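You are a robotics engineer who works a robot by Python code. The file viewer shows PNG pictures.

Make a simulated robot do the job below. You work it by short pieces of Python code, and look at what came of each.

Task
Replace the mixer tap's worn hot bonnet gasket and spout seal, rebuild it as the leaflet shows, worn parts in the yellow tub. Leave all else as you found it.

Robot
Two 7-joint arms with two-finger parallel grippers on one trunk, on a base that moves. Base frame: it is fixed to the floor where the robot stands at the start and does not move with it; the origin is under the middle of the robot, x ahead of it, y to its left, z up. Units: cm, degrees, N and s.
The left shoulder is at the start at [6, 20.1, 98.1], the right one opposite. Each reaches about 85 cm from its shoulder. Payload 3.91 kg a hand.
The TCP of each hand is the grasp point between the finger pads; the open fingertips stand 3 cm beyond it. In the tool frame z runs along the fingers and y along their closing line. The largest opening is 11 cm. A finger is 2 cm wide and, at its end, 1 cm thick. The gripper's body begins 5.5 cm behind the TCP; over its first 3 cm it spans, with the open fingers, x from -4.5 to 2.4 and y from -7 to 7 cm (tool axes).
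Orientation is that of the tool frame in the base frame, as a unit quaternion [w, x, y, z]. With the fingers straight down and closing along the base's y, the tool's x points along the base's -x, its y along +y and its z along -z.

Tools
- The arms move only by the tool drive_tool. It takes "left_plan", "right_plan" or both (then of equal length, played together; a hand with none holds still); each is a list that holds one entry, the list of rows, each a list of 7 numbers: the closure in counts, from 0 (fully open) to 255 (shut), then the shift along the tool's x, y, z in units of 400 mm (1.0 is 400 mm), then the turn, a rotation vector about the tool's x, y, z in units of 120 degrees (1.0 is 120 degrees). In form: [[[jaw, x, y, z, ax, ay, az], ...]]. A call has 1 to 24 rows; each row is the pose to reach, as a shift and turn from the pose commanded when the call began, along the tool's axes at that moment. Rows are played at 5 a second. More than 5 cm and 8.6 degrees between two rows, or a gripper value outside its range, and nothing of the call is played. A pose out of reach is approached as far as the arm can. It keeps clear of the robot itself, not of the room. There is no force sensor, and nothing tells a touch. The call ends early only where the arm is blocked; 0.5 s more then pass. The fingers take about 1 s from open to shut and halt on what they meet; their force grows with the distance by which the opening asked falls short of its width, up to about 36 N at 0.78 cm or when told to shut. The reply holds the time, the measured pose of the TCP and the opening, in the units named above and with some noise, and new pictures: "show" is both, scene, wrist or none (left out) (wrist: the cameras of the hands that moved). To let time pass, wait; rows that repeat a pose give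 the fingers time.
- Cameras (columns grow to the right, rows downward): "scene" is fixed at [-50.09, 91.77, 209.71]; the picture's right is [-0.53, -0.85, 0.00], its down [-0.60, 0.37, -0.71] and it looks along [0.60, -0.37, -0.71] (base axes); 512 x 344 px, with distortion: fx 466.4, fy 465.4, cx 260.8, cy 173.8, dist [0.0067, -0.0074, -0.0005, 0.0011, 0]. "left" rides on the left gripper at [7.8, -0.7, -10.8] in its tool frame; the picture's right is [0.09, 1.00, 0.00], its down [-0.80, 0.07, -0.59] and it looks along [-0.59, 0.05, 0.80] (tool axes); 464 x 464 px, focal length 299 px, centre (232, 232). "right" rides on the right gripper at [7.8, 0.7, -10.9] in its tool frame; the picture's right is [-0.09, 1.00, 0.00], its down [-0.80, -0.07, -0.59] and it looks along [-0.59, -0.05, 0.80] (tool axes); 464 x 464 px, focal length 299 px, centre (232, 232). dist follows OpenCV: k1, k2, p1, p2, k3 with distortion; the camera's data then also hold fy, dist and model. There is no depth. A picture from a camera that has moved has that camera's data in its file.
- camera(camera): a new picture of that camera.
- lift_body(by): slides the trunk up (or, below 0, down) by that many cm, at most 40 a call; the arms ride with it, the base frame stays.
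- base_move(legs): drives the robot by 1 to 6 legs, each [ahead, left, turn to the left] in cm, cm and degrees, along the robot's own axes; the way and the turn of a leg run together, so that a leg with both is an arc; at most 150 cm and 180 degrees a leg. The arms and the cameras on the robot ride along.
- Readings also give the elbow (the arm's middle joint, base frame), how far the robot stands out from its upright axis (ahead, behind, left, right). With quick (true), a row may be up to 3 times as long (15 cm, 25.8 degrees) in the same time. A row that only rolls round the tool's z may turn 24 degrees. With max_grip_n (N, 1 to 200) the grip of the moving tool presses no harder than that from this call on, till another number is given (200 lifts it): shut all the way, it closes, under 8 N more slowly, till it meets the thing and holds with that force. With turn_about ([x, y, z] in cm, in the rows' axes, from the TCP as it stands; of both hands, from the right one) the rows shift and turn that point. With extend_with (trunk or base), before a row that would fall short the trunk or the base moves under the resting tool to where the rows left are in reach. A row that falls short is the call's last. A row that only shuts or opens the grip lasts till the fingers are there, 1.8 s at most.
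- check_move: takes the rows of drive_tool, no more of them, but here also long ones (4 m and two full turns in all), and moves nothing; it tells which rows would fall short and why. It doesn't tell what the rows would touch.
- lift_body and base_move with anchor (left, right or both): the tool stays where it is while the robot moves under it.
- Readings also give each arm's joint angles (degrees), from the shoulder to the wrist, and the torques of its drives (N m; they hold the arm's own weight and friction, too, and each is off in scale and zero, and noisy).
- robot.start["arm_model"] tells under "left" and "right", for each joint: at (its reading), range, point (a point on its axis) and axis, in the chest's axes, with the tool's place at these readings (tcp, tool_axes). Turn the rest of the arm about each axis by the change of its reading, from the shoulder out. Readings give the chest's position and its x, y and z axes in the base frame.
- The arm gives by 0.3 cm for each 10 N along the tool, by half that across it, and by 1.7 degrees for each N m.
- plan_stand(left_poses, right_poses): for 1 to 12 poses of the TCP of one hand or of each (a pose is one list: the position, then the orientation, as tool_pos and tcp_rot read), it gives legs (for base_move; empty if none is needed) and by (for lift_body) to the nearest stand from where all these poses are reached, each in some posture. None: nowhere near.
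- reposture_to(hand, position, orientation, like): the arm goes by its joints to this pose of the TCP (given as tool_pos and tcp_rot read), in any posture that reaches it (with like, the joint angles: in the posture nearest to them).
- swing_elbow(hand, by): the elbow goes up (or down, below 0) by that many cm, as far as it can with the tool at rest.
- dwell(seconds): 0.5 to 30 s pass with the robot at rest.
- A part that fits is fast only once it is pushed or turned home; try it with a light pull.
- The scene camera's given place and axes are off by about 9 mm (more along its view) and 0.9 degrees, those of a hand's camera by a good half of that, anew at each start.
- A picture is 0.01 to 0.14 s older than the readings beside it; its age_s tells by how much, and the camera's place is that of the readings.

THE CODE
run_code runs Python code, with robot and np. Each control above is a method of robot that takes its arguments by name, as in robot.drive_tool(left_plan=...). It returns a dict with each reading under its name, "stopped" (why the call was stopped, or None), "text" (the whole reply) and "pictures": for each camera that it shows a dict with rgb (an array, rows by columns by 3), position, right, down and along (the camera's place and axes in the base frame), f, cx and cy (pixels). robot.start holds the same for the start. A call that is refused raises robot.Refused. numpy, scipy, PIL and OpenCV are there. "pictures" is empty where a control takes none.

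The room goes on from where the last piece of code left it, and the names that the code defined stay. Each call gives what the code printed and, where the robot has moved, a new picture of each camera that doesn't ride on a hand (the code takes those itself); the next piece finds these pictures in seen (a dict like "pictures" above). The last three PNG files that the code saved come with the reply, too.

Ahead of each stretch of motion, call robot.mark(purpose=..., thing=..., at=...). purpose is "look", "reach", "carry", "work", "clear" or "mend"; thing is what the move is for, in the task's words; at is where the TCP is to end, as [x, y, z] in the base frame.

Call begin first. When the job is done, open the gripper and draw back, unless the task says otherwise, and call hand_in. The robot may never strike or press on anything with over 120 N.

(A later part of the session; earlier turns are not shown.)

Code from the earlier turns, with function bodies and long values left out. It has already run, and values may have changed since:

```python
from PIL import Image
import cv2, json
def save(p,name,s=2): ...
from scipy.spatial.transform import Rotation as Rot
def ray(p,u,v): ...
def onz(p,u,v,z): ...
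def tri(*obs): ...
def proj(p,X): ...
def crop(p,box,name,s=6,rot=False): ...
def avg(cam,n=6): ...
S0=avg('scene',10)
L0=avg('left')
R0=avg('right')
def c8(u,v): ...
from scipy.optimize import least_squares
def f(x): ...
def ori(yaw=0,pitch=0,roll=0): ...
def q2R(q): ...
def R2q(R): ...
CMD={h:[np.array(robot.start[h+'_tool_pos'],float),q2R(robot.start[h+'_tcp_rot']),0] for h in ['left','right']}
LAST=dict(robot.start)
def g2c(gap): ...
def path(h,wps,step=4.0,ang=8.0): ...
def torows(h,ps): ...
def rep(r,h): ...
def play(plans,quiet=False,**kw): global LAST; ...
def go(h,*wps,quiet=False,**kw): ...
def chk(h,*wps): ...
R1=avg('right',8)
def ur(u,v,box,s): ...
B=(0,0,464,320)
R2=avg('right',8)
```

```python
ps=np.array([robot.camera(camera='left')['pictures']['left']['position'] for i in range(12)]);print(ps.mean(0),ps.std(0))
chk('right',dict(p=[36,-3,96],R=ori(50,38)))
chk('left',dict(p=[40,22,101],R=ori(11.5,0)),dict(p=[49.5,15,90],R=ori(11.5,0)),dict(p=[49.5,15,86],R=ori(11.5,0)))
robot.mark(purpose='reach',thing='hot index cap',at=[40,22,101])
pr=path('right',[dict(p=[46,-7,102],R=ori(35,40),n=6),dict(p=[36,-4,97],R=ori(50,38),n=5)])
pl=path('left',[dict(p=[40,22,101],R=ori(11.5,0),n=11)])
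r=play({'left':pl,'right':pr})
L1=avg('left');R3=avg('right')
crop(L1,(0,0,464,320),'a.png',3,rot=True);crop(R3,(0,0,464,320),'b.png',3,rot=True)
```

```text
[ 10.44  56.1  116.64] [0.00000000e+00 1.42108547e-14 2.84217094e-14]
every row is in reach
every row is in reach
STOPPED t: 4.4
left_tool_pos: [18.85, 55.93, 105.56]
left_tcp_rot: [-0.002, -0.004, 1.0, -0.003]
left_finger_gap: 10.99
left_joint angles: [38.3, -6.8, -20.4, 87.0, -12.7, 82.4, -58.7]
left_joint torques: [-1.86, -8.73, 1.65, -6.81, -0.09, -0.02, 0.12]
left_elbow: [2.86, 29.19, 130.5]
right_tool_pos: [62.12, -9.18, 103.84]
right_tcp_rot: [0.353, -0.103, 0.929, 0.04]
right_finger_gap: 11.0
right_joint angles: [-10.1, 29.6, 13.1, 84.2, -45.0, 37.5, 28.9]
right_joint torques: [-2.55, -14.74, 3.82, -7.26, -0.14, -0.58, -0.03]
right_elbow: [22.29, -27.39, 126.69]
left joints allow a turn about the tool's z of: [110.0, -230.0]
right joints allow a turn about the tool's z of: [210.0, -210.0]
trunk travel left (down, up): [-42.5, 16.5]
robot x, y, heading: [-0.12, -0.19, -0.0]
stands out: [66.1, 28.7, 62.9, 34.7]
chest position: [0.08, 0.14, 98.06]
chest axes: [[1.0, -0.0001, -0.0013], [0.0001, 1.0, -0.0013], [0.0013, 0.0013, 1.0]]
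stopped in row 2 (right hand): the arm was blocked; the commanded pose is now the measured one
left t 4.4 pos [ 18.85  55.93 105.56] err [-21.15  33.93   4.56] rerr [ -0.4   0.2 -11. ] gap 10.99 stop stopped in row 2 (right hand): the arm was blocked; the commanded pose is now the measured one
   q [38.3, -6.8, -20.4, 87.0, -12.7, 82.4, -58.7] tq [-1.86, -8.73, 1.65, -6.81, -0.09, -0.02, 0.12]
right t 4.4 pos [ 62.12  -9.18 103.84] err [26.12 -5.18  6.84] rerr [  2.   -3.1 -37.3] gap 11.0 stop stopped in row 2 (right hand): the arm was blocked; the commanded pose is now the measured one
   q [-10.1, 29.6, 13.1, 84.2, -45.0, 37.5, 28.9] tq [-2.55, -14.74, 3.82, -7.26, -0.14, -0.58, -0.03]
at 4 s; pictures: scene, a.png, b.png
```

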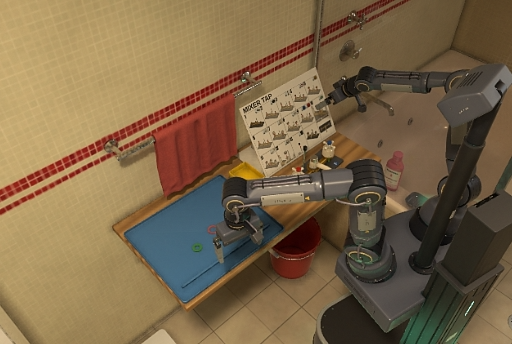

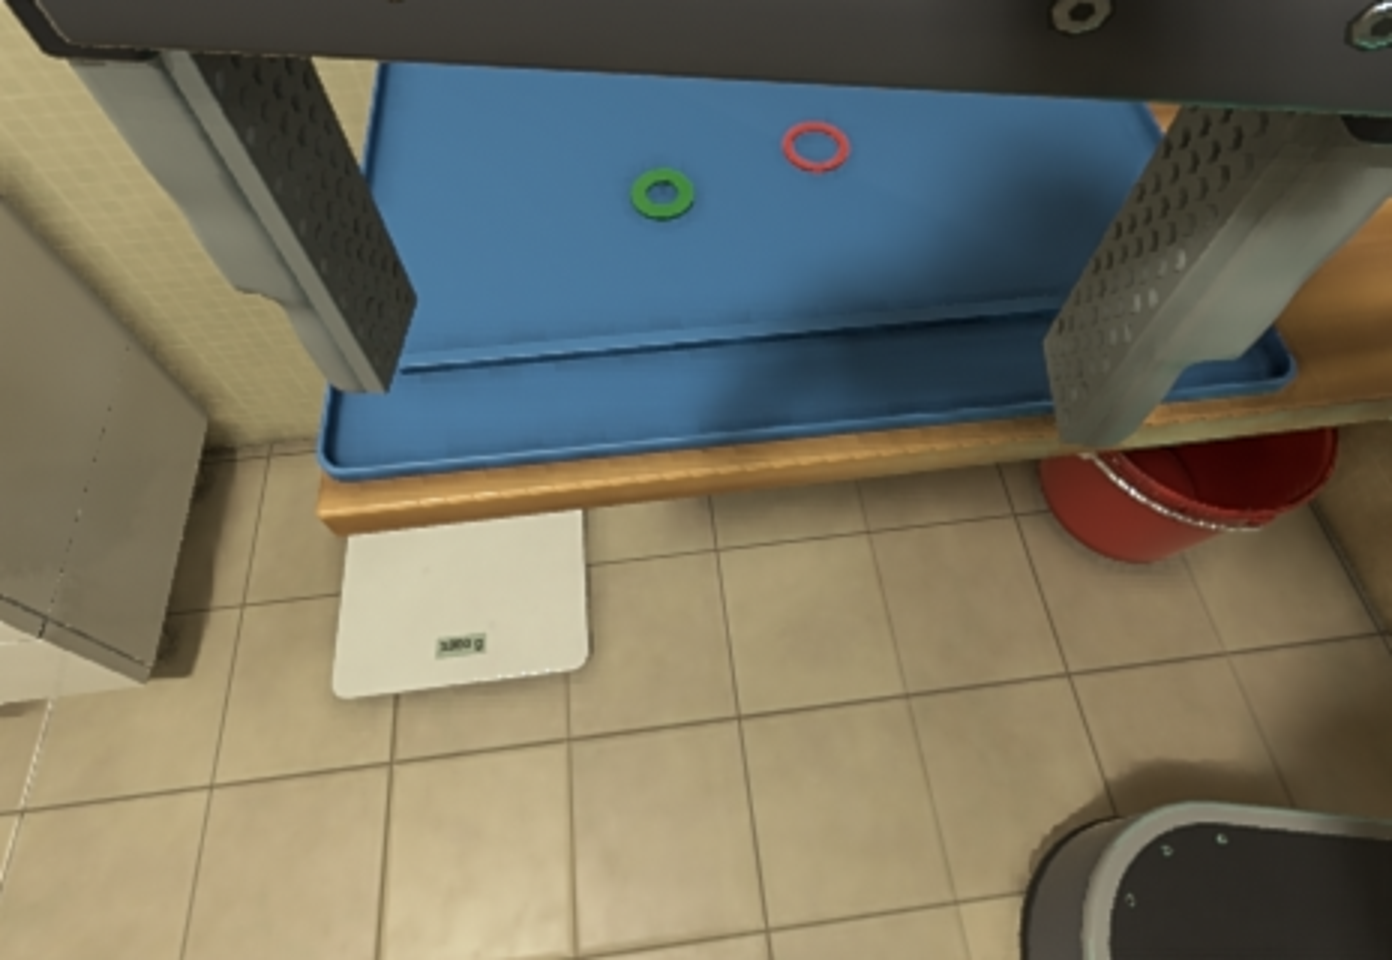

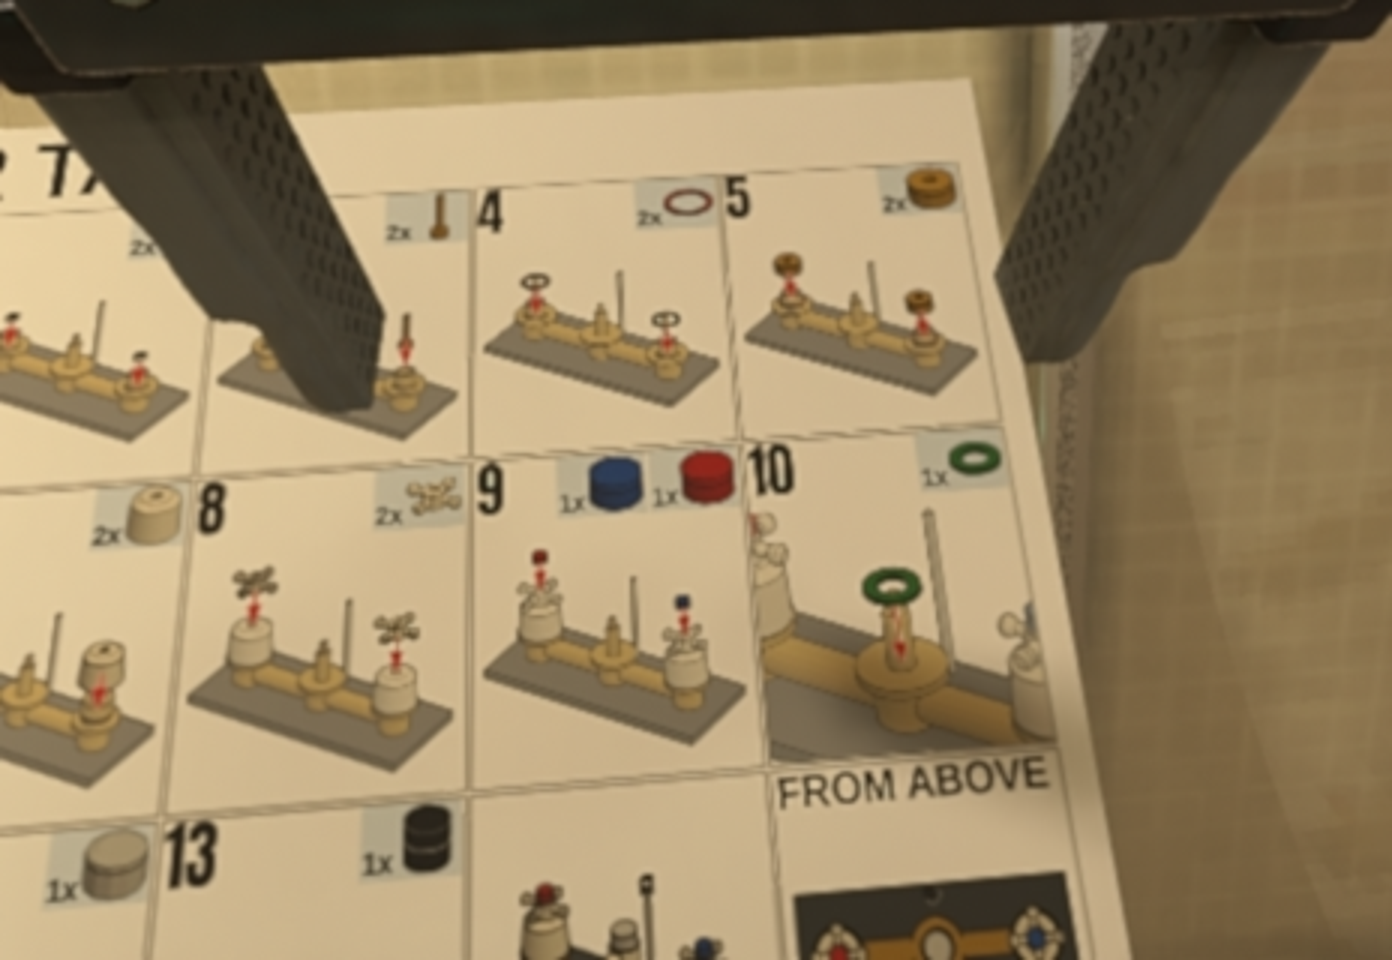

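```python
def resync(r):
    for h in ['left','right']:
        CMD[h]=[np.array(r[h+'_tool_pos'],float),q2R(r[h+'_tcp_rot']),CMD[h][2]]
resync(LAST)
U=np.array([0.98,0.197,0]);V=np.array([-0.197,0.98,0])
def uvz(X): X=np.array(X); return np.array([X@U,X@V,X[2]]).round(2)
def onu(p,u,v,uu):
    o,d=ray(p,u,v); return o+d*(uu-o@U)/(d@U)
for uu in [80,83,86]:
    print(uu,uvz(onu(S0,316,60,uu)),uvz(onu(S0,321,2,uu)),uvz(onu(R2,*ur(1062,100,B,3),uu)),uvz(onu(R2,*ur(1075,600,B,3),uu)))
print('elbow',uvz(LAST['right_elbow']),uvz(robot.start['right_elbow']))
for z in [50,55,60]: print(z,[uvz(onz(R0,u/2,v/2,z)) for u,v in [(20,30),(235,380)]])
S1=avg('scene',10)
crop(S1,(290,0,512,260),'a.png',5)
crop(R0,(0,0,200,260),'b.png',4)
```

```text
80 [ 80.   -36.77 103.25] [ 80.   -36.4  128.89] [ 80.   -36.45 105.07] [ 80.   -37.47  84.16]
83 [ 83.   -40.46 100.37] [ 83.   -40.09 126.7 ] [ 83.   -37.85 104.89] [ 83.   -38.97  82.1 ]
86 [ 86.   -44.15  97.49] [ 86.   -43.77 124.52] [ 86.   -39.25 104.72] [ 86.   -40.47  80.04]
elbow [ 16.45 -31.23 126.69] [ 10.32 -28.37 130.08]
50 [array([ 12.91, -39.84,  50.  ]), array([ 48.15, -39.12,  50.  ])]
55 [array([ 13.71, -36.94,  55.  ]), array([ 46.15, -36.28,  55.  ])]
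60 [array([ 14.51, -34.04,  60.  ]), array([ 44.15, -33.43,  60.  ])]
at 4 s; pictures: a.png, b.png
```

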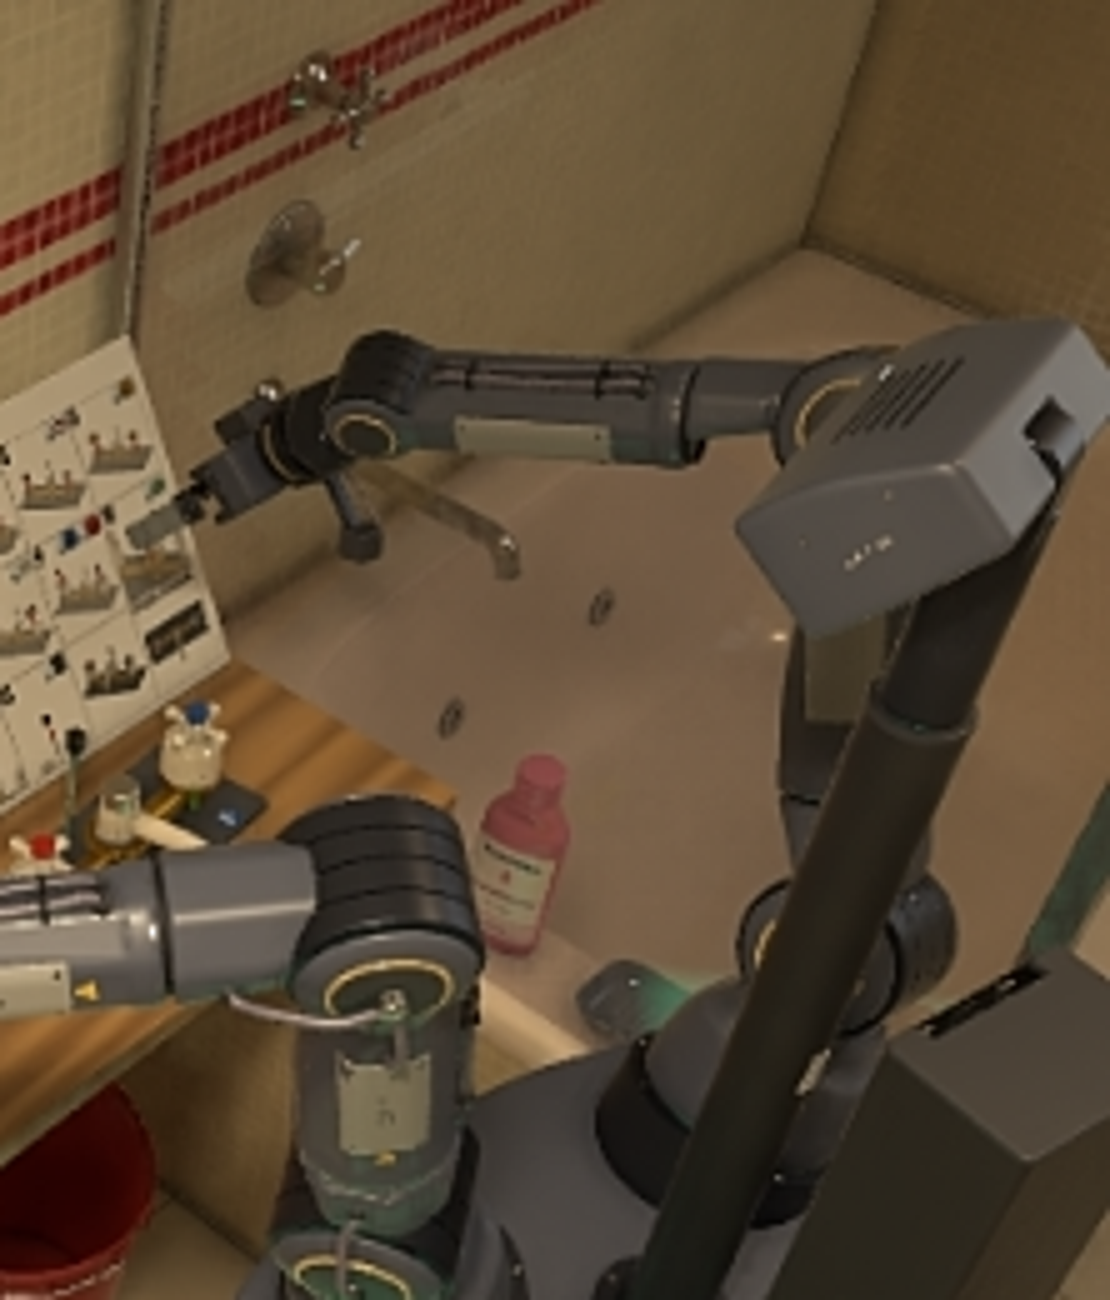

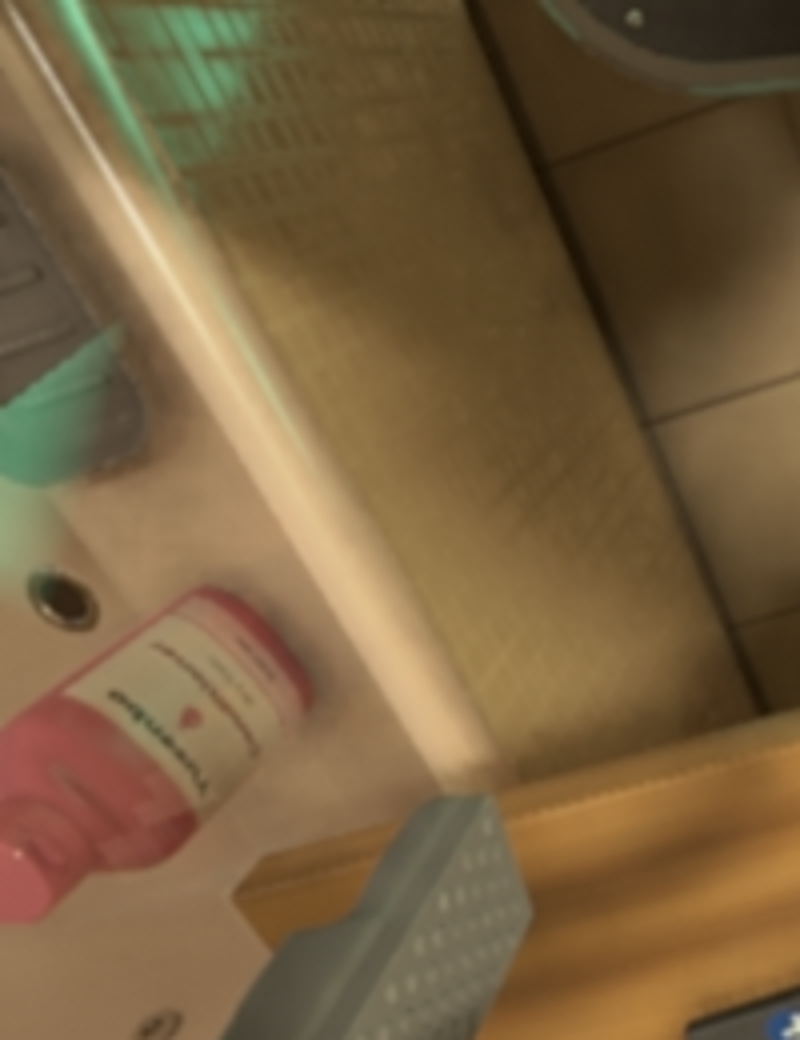

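```python
print('bucket',onz(L0,65,160,25).round(1),onz(L0,112,150,0).round(1),'scale',onz(L0,267,100,2).round(1))
robot.mark(purpose='mend',thing='right elbow clear of the bath screen',at=[62,5,104])
r=robot.base_move(legs=[[0,14,0]]);LAST=r;print(r['text']);resync(r)
```

```text
bucket [53.7  5.6 25. ] [59.5 11.8  0. ] scale [34.9 70.8  2. ]
t: 6.1
left_tool_pos: [18.72, 69.98, 105.66]
left_tcp_rot: [-0.002, -0.004, 1.0, -0.003]
left_finger_gap: 10.99
left_joint angles: [38.3, -6.8, -20.5, 87.0, -12.7, 82.4, -58.8]
left_joint torques: [-1.5, -8.2, 1.35, -7.12, 0.0, 0.07, 0.07]
left_elbow: [2.66, 43.67, 130.33]
right_tool_pos: [61.94, 5.11, 103.8]
right_tcp_rot: [0.353, -0.102, 0.929, 0.039]
right_finger_gap: 11.0
right_joint angles: [-10.2, 29.6, 13.1, 84.3, -45.0, 37.5, 29.0]
right_joint torques: [-3.34, -14.14, 3.05, -7.6, -0.25, -0.57, 0.03]
right_elbow: [22.49, -13.36, 126.71]
trunk travel left (down, up): [-42.5, 16.5]
robot x, y, heading: [0.04, 14.25, -0.2]
stands out: [66.0, 28.7, 62.9, 34.7]
chest position: [0.13, 14.15, 98.09]
chest axes: [[1.0, 0.0, -0.0013], [0.0, 1.0, -0.001], [0.0013, 0.001, 1.0]]
at 6 s; pictures: scene
```

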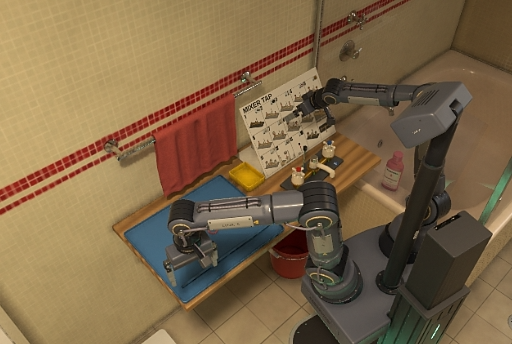

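```python
S2=avg('scene',10)
robot.mark(purpose='reach',thing='hot index cap',at=[41,27,101])
pr=path('right',[dict(p=[48,0,102],R=ori(20,40),n=6),dict(p=[40,-3,99],R=ori(35,38),n=6)])
pl=path('left',[dict(p=[41,27,101],R=ori(11.5,0),n=12)])
r=play({'left':pl,'right':pr})
print('elbow',uvz(r['right_elbow']))
L1=avg('left');R3=avg('right')
crop(L1,(0,0,464,320),'a.png',3,rot=True);crop(R3,(0,0,464,320),'b.png',3,rot=True)
crop(S2,(220,120,360,210),'c.png',8)
```

```text
left t 9.6 pos [ 40.73  26.95 100.98] err [-0.27 -0.05 -0.02] rerr [ 0.4  0.2 -0.2] gap 10.99 stop None
   q [1.8, 18.3, 31.3, 98.3, -27.8, 78.1, 49.1] tq [-4.41, -10.45, 3.07, -6.15, 0.05, 0.06, 0.09]
right t 9.6 pos [39.95 -3.2  99.18] err [-0.05 -0.2   0.18] rerr [-0.  -0.2 -0.1] gap 11.0 stop None
   q [8.4, -5.5, 12.1, 126.3, 5.5, 28.5, -40.7] tq [-1.04, -5.05, 1.95, -7.05, 0.22, -0.47, 0.05]
elbow [ -0.46 -17.55 130.03]
at 10 s; pictures: scene, a.png, b.png, c.png
```

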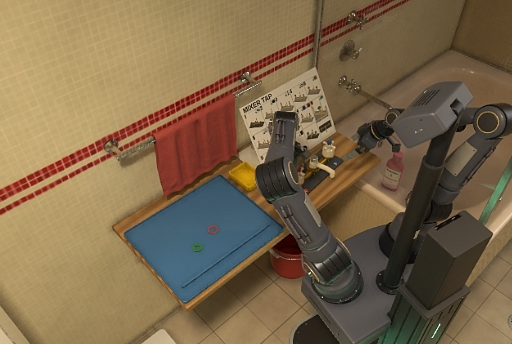

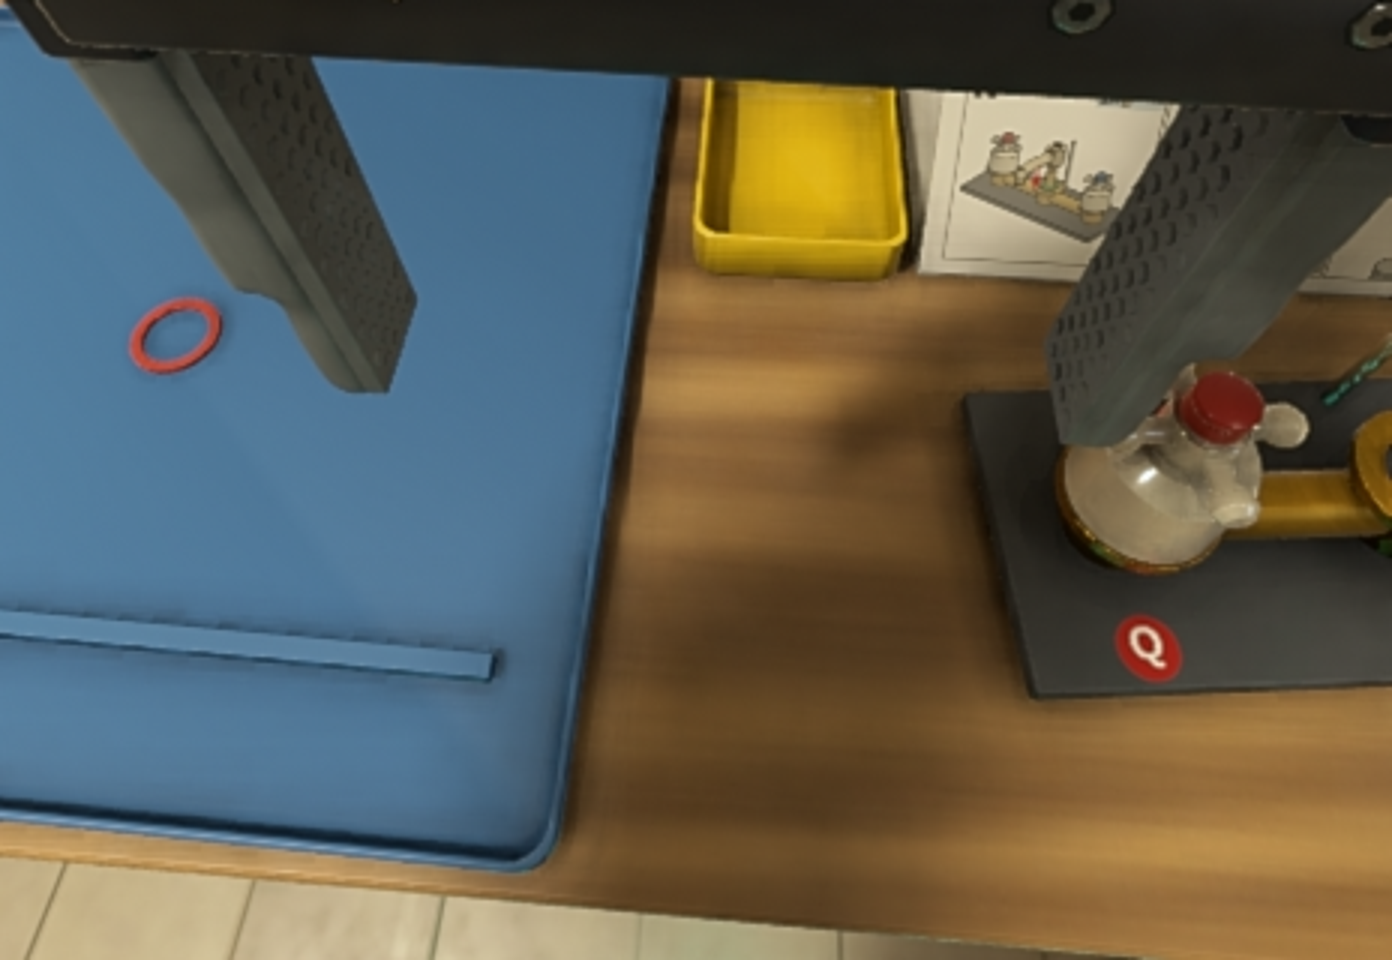

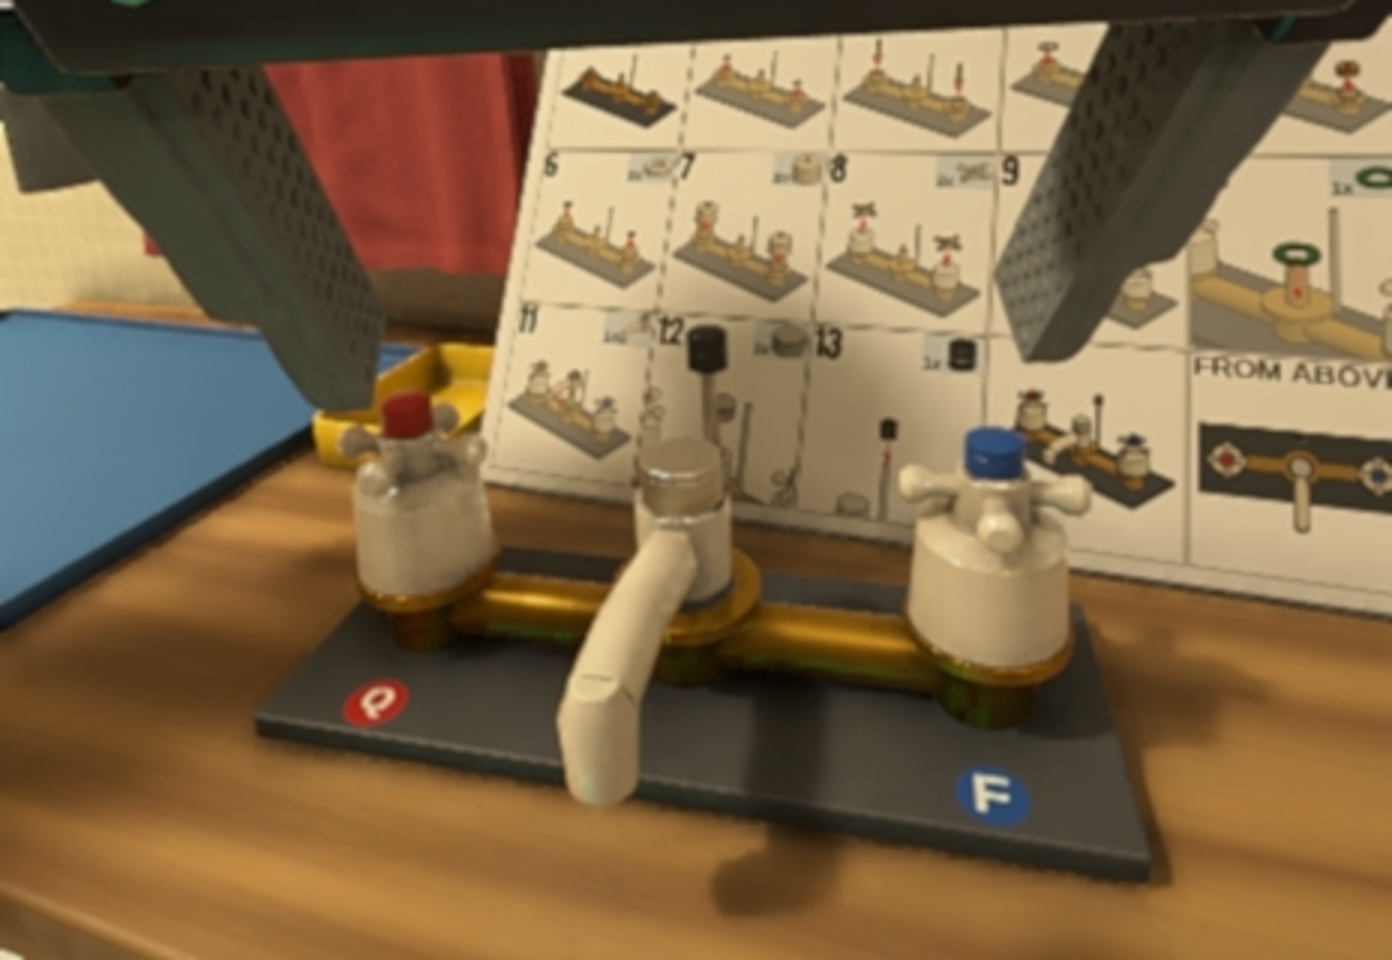

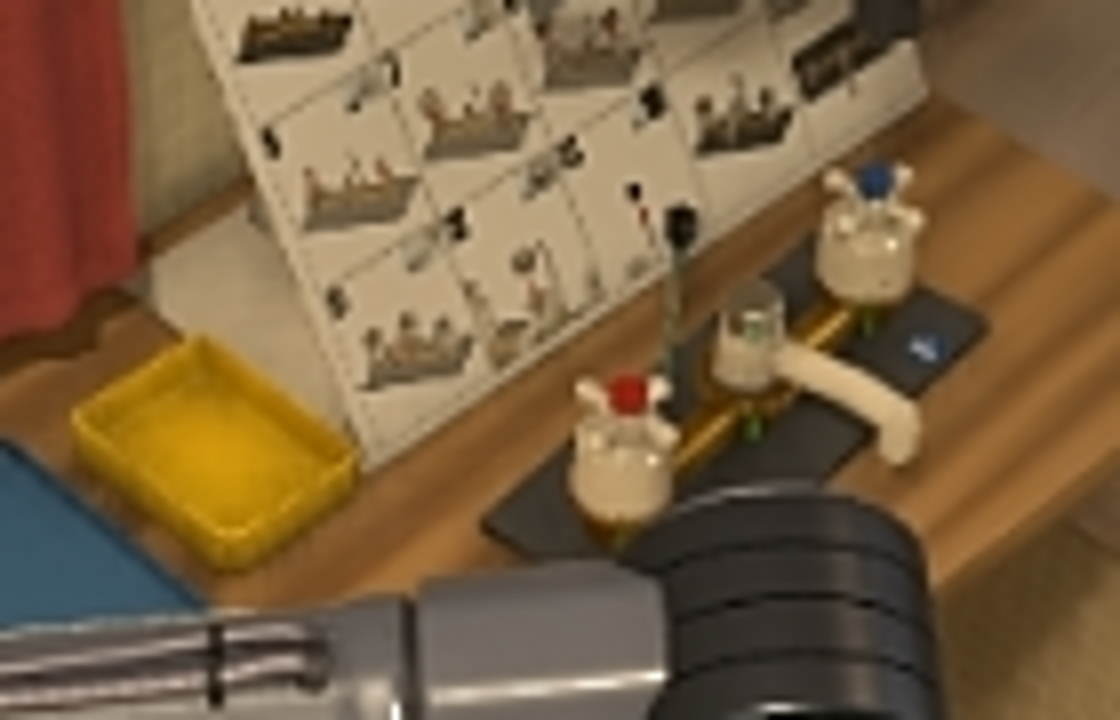

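```python
from PIL import ImageDraw
def zoom(p,c,half,s,marks=()):
    # un-rotated zoom with pixel-coordinate grid ticks
    x0,y0=int(round(c[0]))-half,int(round(c[1]))-half
    im=Image.fromarray(p['rgb']).crop((x0,y0,x0+2*half,y0+2*half)).resize((2*half*s,2*half*s),Image.BICUBIC)
    d=ImageDraw.Draw(im)
    for x in range(x0,x0+2*half):
        if x%5==0:
            X=(x-x0)*s; d.line([X,0,X,8],fill=(0,255,255)); 
            if x%10==0: d.text((X+2,8),str(x),fill=(0,255,255))
    for y in range(y0,y0+2*half):
        if y%5==0:
            Y=(y-y0)*s; d.line([0,Y,8,Y],fill=(0,255,255))
            if y%10==0: d.text((10,Y-4),str(y),fill=(0,255,255))
    for m in marks:
        X,Y=(m[0]-x0)*s,(m[1]-y0)*s
        d.line([X-5,Y,X+5,Y],fill=(255,0,255));d.line([X,Y-5,X,Y+5],fill=(255,0,255))
    return im
def sheet(ims,name,cols=4):
    w,h=ims[0].size; rows=(len(ims)+cols-1)//cols
    S=Image.new('RGB',(w*cols,h*rows))
    for i,im in enumerate(ims): S.paste(im,((i%cols)*w,(i//cols)*h))
    S.save(name)
def u3(u,v): return (464-u/3,320-v/3)   # continuous pixel coords (edge = 0)
fl=[u3(417,298),u3(388,392),u3(1047,347),u3(1060,443)]
fr=[u3(384,317),u3(372,405),u3(997,275),u3(1022,360)]
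NOM={'left':(np.array([7.8,-0.7,-10.8]),),'right':(np.array([7.8,0.7,-10.9]),)}
def tool_from(h,p,r):
    R=q2R(r[h+'_tcp_rot']); t=np.array(r[h+'_tool_pos'])
    return R.inv().apply(p['position']-t),R.inv().apply(np.array([p['right'],p['down'],p['along']]))
for h,p in [('left',L1),('right',R3)]:
    c,A=tool_from(h,p,LAST);print(c.round(2),A.round(4))
    pp=dict(position=c,right=A[0],down=A[1],along=A[2],f=299.4,cx=232,cy=232)
    print([proj(pp,X).round(1) for X in [(-1,5.5,3),(1,5.5,3),(-1,-5.5,3),(1,-5.5,3)]])
print(np.round(fl,1),np.round(fr,1))
sheet([zoom(L1,m,15,12,[m]) for m in fl]+[zoom(R3,m,15,12,[m]) for m in fr],'a.png')
```

```text
[  7.65  -0.65 -10.77] [[ 0.0896  0.9961  0.    ]
 [-0.801   0.0721 -0.5943]
 [-0.592   0.0532  0.8041]]
[array([328.9, 217.4]), array([339.9, 185. ]), array([126.6, 201.9]), array([121.8, 167. ])]
[  7.72   0.68 -10.72] [[-8.920e-02  9.960e-01  2.000e-04]
 [-8.019e-01 -7.170e-02 -5.932e-01]
 [-5.907e-01 -5.310e-02  8.051e-01]]
[array([336.9, 204. ]), array([341.7, 169.2]), array([134.7, 219.3]), array([123.8, 187. ])]
[[325.  220.7]
 [334.7 189.3]
 [115.  204.3]
 [110.7 172.3]] [[336.  214.3]
 [340.  185. ]
 [131.7 228.3]
 [123.3 200. ]]
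at 10 s; pictures: a.png
```

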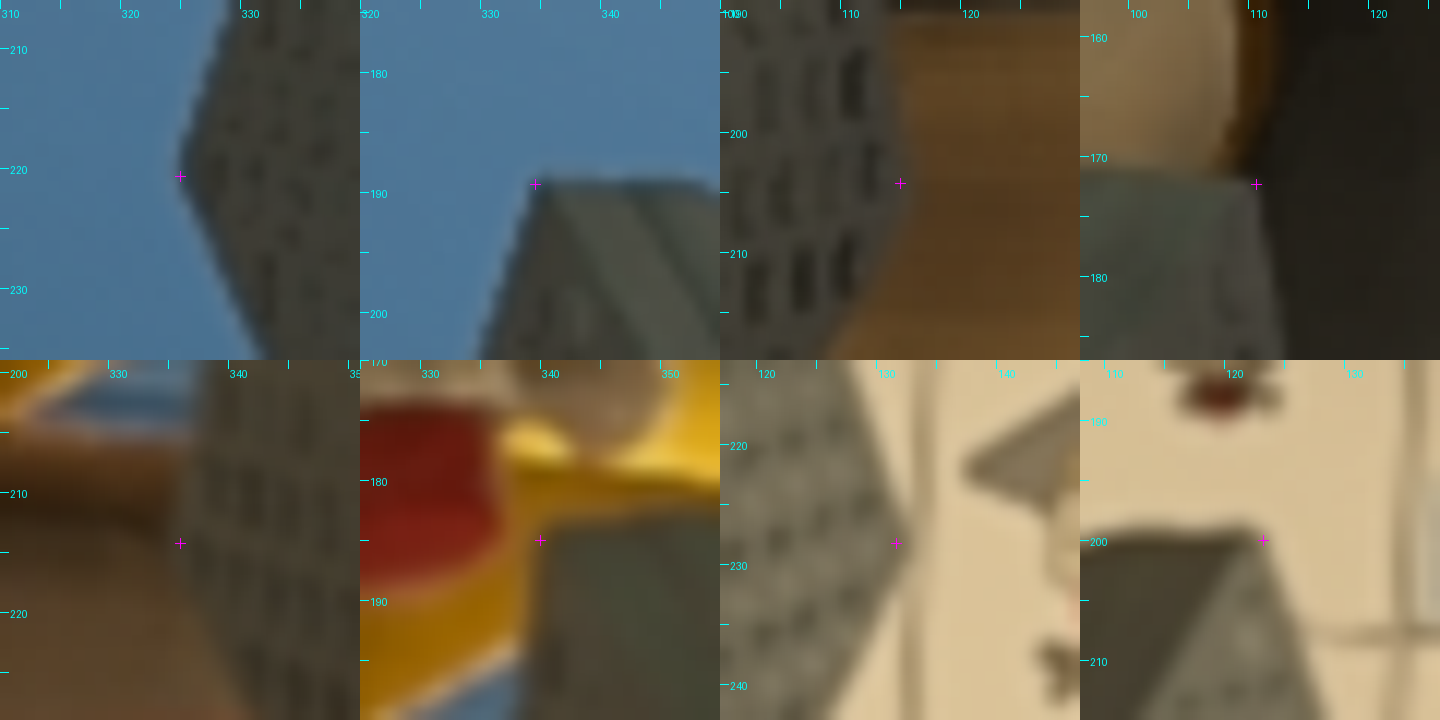

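```python
from scipy import ndimage as ndi
def blob(p,c,half,fn,fill=True):
    x0,y0=max(0,int(c[0])-half),max(0,int(c[1])-half)
    a=p['rgb'][y0:y0+2*half,x0:x0+2*half].astype(np.float32)
    s=6; g=cv2.resize(fn(a).astype(np.float32),None,fx=s,fy=s,interpolation=cv2.INTER_CUBIC)
    lo,hi=np.percentile(g,20),np.percentile(g,97)
    m=g>(lo+hi)/2
    m=ndi.binary_fill_holes(m)
    lab,n=ndi.label(m); sz=ndi.sum(m,lab,range(1,n+1)); m=lab==(1+np.argmax(sz))
    cs,_=cv2.findContours(m.astype(np.uint8),cv2.RETR_EXTERNAL,cv2.CHAIN_APPROX_NONE)
    pts=cs[0][:,0,:].astype(np.float32)
    (ex,ey),(A,Bb),an=cv2.fitEllipse(pts)
    return np.array([x0+(ex+.5)/s,y0+(ey+.5)/s]),(round(A/s,1),round(Bb/s,1),round(an))
redf=lambda a:a[...,0]-(a[...,1]+a[...,2])/2
bluf=lambda a:a[...,2]-a[...,0]
grnf=lambda a:a[...,1]-a[...,2]
def basis(c,rt,dn,al):
    M=np.array([rt,dn,al]).T; Uu,_,Vt=np.linalg.svd(M); return np.array(c,float),Rot.from_matrix(Uu@Vt)
NOM={'left':basis([7.8,-0.7,-10.8],[0.0885,0.9961,0],[-0.8011,0.0712,-0.5943],[-0.592,0.0526,0.8042]),
     'right':basis([7.8,0.7,-10.85],[-0.0885,0.9961,0],[-0.8011,-0.0712,-0.5943],[-0.592,-0.0526,0.8042])}
def toolpose(h,p):
    _,Rc=basis(p['position'],p['right'],p['down'],p['along']); R=Rc*NOM[h][1].inv()
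    return np.array(p['position'])-R.apply(NOM[h][0]),R
VIEWS={}
def addview(name,h,p,r=None,pre=False,cmd=None):
    t,R=toolpose(h,p)
    if r is not None:
        t=(t+np.array(r[h+'_tool_pos']))/2; R=Rot.concatenate([R,q2R(r[h+'_tcp_rot'])]).mean()
    VIEWS[name]=dict(h=h,t=t,R=R,pre=pre,p=p,obs={},cmd=cmd)
addview('L0','left',L0,robot.start,True);addview('R0','right',R0,robot.start,True)
addview('R1','right',R1,None,True);addview('R2','right',R2,None,True)
addview('L1','left',L1,LAST,cmd=list(CMD['left']));addview('R3','right',R3,LAST,cmd=list(CMD['right']))
for vn,n,c,hf,fn in [('L0','red',(187,272),18,redf),('L0','green',(237,256),18,grnf),('L1','red',u3(176,335),24,redf),('L1','Q',u3(1149,648),17,redf),('R3','Q',u3(377,702),14,redf),('R3','F',u3(993,796),16,bluf),('R0','F',(198,258),12,bluf)]:
    m,e=blob(VIEWS[vn]['p'],c,hf,fn); VIEWS[vn]['obs'][n]=m; print(vn,n,m.round(2),e)
c1=[u3(1031,694),u3(967,395),u3(918,272),u3(1226,399)]
c3=[u3(256,716),u3(1148,857),u3(1083,606),u3(405,402),u3(995,440),u3(707,333),u3(680,457)]
sheet([zoom(L1,m,18,10,[m]) for m in c1]+[zoom(R3,m,18,10,[m]) for m in c3]+[zoom(R0,(172,257),18,10,[(171.5,257.5)])],'a.png')
```

```text
L0 red [187.57 272.05] (16.7, 22.2, 96)
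L0 green [237.81 256.25] (16.3, 20.6, 88)
L1 red [405.48 208.13] (22.4, 32.6, 62)
L1 Q [ 81.06 103.69] (18.3, 24.4, 136)
R3 Q [338.74  85.45] (13.2, 22.2, 68)
R3 F [132.95  54.41] (16.5, 24.4, 116)
R0 F [195.08 257.36] (7.0, 10.9, 6)
at 10 s; pictures: a.png
```

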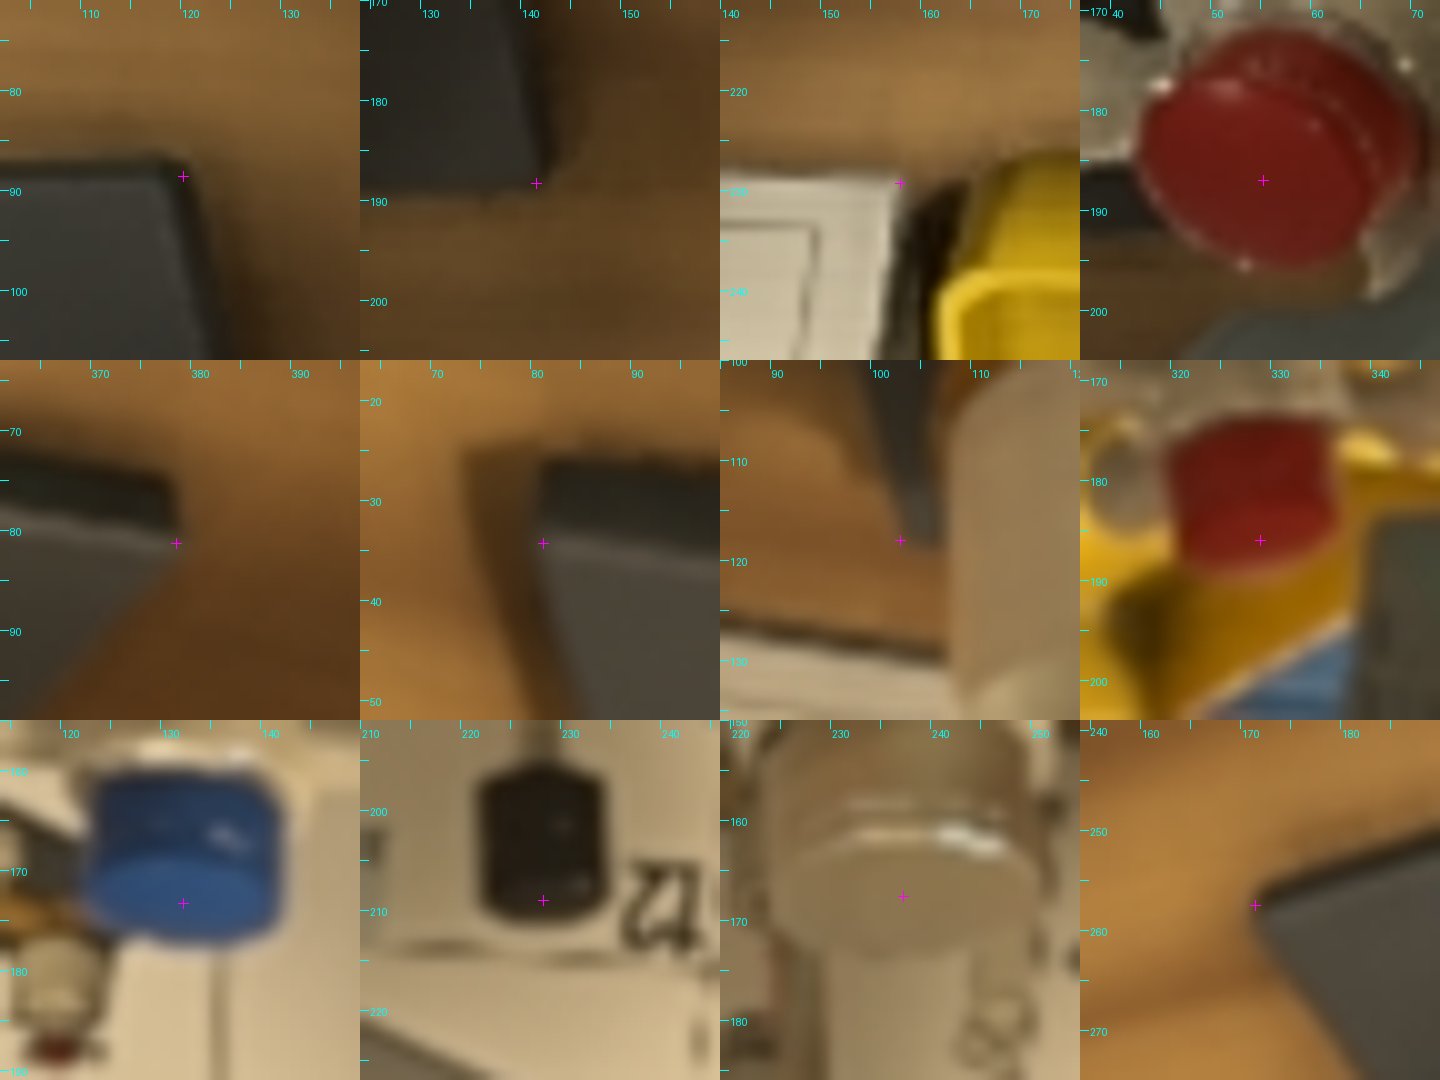

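```python
def O(vn,**k):
    for n,m in k.items(): VIEWS[vn]['obs'][n]=np.array(m,float)
O('L1',pFL=(118.6,89),pBL=(141.5,189.3),cap=(54.7,186.8),lBL=(158,228.4))
O('R3',pFL=(379,81.3),pFR=(81,34),cap=(328.5,185.7),bcap=(131.8,173.2),knob=(228.3,208.7),scap=(237.3,167.8),g9=u3(997,153),g8=u3(831,151),g13=u3(812,326),g14=u3(989,337),g15=u3(1188,348))
O('R0',pFR=(171.7,258.3),F=(198.5,258),cap=(366,287))
O('R1',g9=u3(808,380),g8=u3(591,398),g13=u3(603,654),g14=u3(834,633),g15=u3(1062,612),g4=u3(783,162),knob=u3(492,848))
O('R2',g9=u3(450,477),g14=u3(446,828),g15=u3(760,797),g4=u3(451,200),g13=u3(127,857),g8=u3(162,500))
FING={'left':[((-1,5.5),(325,220.7)),((1,5.5),(334.5,188.9)),((-1,-5.5),(115.7,204.3)),((1,-5.5),(110.5,172))],
      'right':[((-1,5.5),(335.3,215)),((1,5.5),(339.7,183.4)),((-1,-5.5),(132.8,228.5)),((1,-5.5),(123,199.2))]}
CAL={'left':np.zeros(6),'right':np.zeros(6)}
def camtool(h,x=None):
    x=CAL[h] if x is None else x
    return NOM[h][0]+x[:3],Rot.from_rotvec(x[3:],degrees=True)*NOM[h][1]
def mkcam(h,t,R,x=None,rgb=None):
    c,Rc=camtool(h,x); M=(R*Rc).as_matrix()
    return dict(position=t+R.apply(c),right=M[:,0],down=M[:,1],along=M[:,2],f=299.4,cx=232,cy=232,rgb=rgb)
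PT={}
SAMEZ=[('Q','F'),('Q','pFL'),('Q','pFR'),('Q','pBL'),('cap','bcap')]
def BA(verbose=True):
    vs=list(VIEWS); names=sorted({n for v in VIEWS.values() for n in v['obs']})
    x0=[CAL['left'],CAL['right'],np.zeros(3),[1,3]]+[np.zeros(6) for v in vs]
    for n in names:
        ob=[(mkcam(v['h'],v['t'],v['R']),*v['obs'][n]) for v in VIEWS.values() if n in v['obs']]
        x0.append(PT[n] if n in PT else (tri(*ob)[0] if len(ob)>1 else onz(*ob[0],82)))
    x0=np.concatenate(x0); k0=17+6*len(vs)
    def vp(x,i):
        v=VIEWS[vs[i]]; d=x[17+6*i:23+6*i]; t=v['t']+d[:3]; R=Rot.from_rotvec(d[3:],degrees=True)*v['R']
        if v['pre']:
            Z=Rot.from_euler('z',x[14],degrees=True); t=Z.apply(t)+np.r_[x[12:14],0]; R=Z*R
        return t,R
    def res(x,det=False):
        cal={'left':x[:6],'right':x[6:12]}; out=[];D={}
        for h in cal:
            out+=[cal[h][:3]/0.4,cal[h][3:]/0.5]
            cm=mkcam(h,np.zeros(3),Rot.identity(),cal[h])
            for (a,b),m in FING[h]:
                e=proj(cm,(a*x[15],b,x[16]))-m; out.append(e/0.7); D[h+'f%d%.1f'%(a,b)]=e
        out+=[x[12:15]/np.array([0.3,0.3,0.2]),[(x[15]-1)/0.1,(x[16]-3)/0.1]]
        X={n:x[k0+3*j:k0+3*j+3] for j,n in enumerate(names)}
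        for i,vn in enumerate(vs):
            v=VIEWS[vn]; d=x[17+6*i:23+6*i]; out+=[d[:3]/0.08,d[3:]/0.15]
            cm=mkcam(v['h'],*vp(x,i),cal[v['h']])
            for n,m in v['obs'].items():
                e=proj(cm,X[n])-m; out.append(e/0.6); D[vn+n]=e
        for a,b in SAMEZ:
            if a in X and b in X: out.append([(X[a][2]-X[b][2])/0.05])
        out.append((x[k0:]-x0[k0:])/100)
        return D if det else np.concatenate(out)
    s=least_squares(res,x0,loss='soft_l1',f_scale=2); x=s.x
    CAL['left'],CAL['right']=x[:6].copy(),x[6:12].copy()
    sd=np.sqrt(np.diag(np.linalg.inv(s.jac.T@s.jac)))
    for j,n in enumerate(names): PT[n]=x[k0+3*j:k0+3*j+3].copy()
    for i,vn in enumerate(vs):
        v=VIEWS[vn]; v['fit']=vp(x,i); v['cam']=mkcam(v['h'],*v['fit'],rgb=v['p']['rgb'])
    if verbose:
        print('cost',round(s.cost,1),'cal',x[:6].round(2),x[6:12].round(2),'base',x[12:15].round(2),'finger',x[15:17].round(2)); print('sd',sd[:17].round(2))
        for j,n in enumerate(names): print(n,PT[n].round(2),sd[k0+3*j:k0+3*j+3].round(2))
        print({k:e.round(1).tolist() for k,e in res(x,True).items() if np.abs(e).max()>0.9})
BA()
```

```text
cost 17.1 cal [-0.14  0.51  0.47  0.11 -0.16  0.14] [ 0.52  0.03  0.43  0.07 -0.29 -0.51] base [-0.3   0.12  0.1 ] finger [0.93 2.93]
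sd [0.09 0.13 0.12 0.39 0.35 0.26 0.08 0.08 0.11 0.24 0.31 0.17 0.15 0.17
 0.15 0.02 0.1 ]
F [50.67 -5.56 80.33] [0.21 0.12 0.21]
Q [44.5  13.31 80.33] [0.14 0.15 0.2 ]
bcap [54.65 -4.33 89.45] [0.31 0.11 0.16]
cap [48.51 14.65 89.45] [0.13 0.12 0.16]
g13 [66.21  6.94 87.9 ] [0.3  0.2  0.23]
g14 [67.85 -0.82 87.9 ] [0.31 0.17 0.23]
g15 [69.56 -8.67 87.92] [0.35 0.16 0.24]
g4 [ 76.02   0.86 103.01] [0.44 0.2  0.16]
g8 [70.22  7.72 95.57] [0.35 0.21 0.19]
g9 [7.203e+01 2.000e-02 9.553e+01] [0.37 0.18 0.19]
green [40.02 60.1  81.76] [65.45  7.4  75.25]
knob [55.84  6.56 90.88] [0.27 0.18 0.22]
lBL [56.25 22.68 81.92] [61.29  6.72 78.73]
pBL [52.39 19.93 80.33] [0.2  0.17 0.21]
pFL [42.18 16.67 80.31] [0.13 0.14 0.21]
pFR [50.62 -9.55 80.32] [0.22 0.14 0.21]
red [46.62 52.16 79.14] [0.2  0.32 0.32]
scap [62.17 12.27 81.61] [73.9  49.48 45.72]
{}
at 10 s; pictures: none, as the robot has not moved
```

```python
YAW=17.85; RT=ori(YAW)
robot.mark(purpose='reach',thing='hot index cap',at=[48.5,14.65,95.5])
r=go('left',dict(p=[47.5,16.5,99],R=RT,j=g2c(6)),dict(p=[48.5,14.65,95.5],j=g2c(4),n=2))
def snap(name=None,h='left',n=5):
    p=avg(h,n)
    if name: addview(name,h,p,LAST,cmd=list(CMD[h]))
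    return p
L2=snap('L2');R4=snap('R4','right')
crop(L2,(0,0,464,320),'a.png',3,rot=True);crop(R4,(0,0,464,320),'b.png',3,rot=True)
```

```text
left t 11.3 pos [48.32 14.55 95.49] err [-0.18 -0.1  -0.01] rerr [ 0.3 -0.2  0.1] gap 4.04 stop None
   q [-13.3, 43.0, 27.7, 80.0, -35.9, 76.9, 67.8] tq [-5.57, -14.7, 3.92, -6.13, 0.02, -0.06, 0.04]
at 11 s; pictures: scene, a.png, b.png
```

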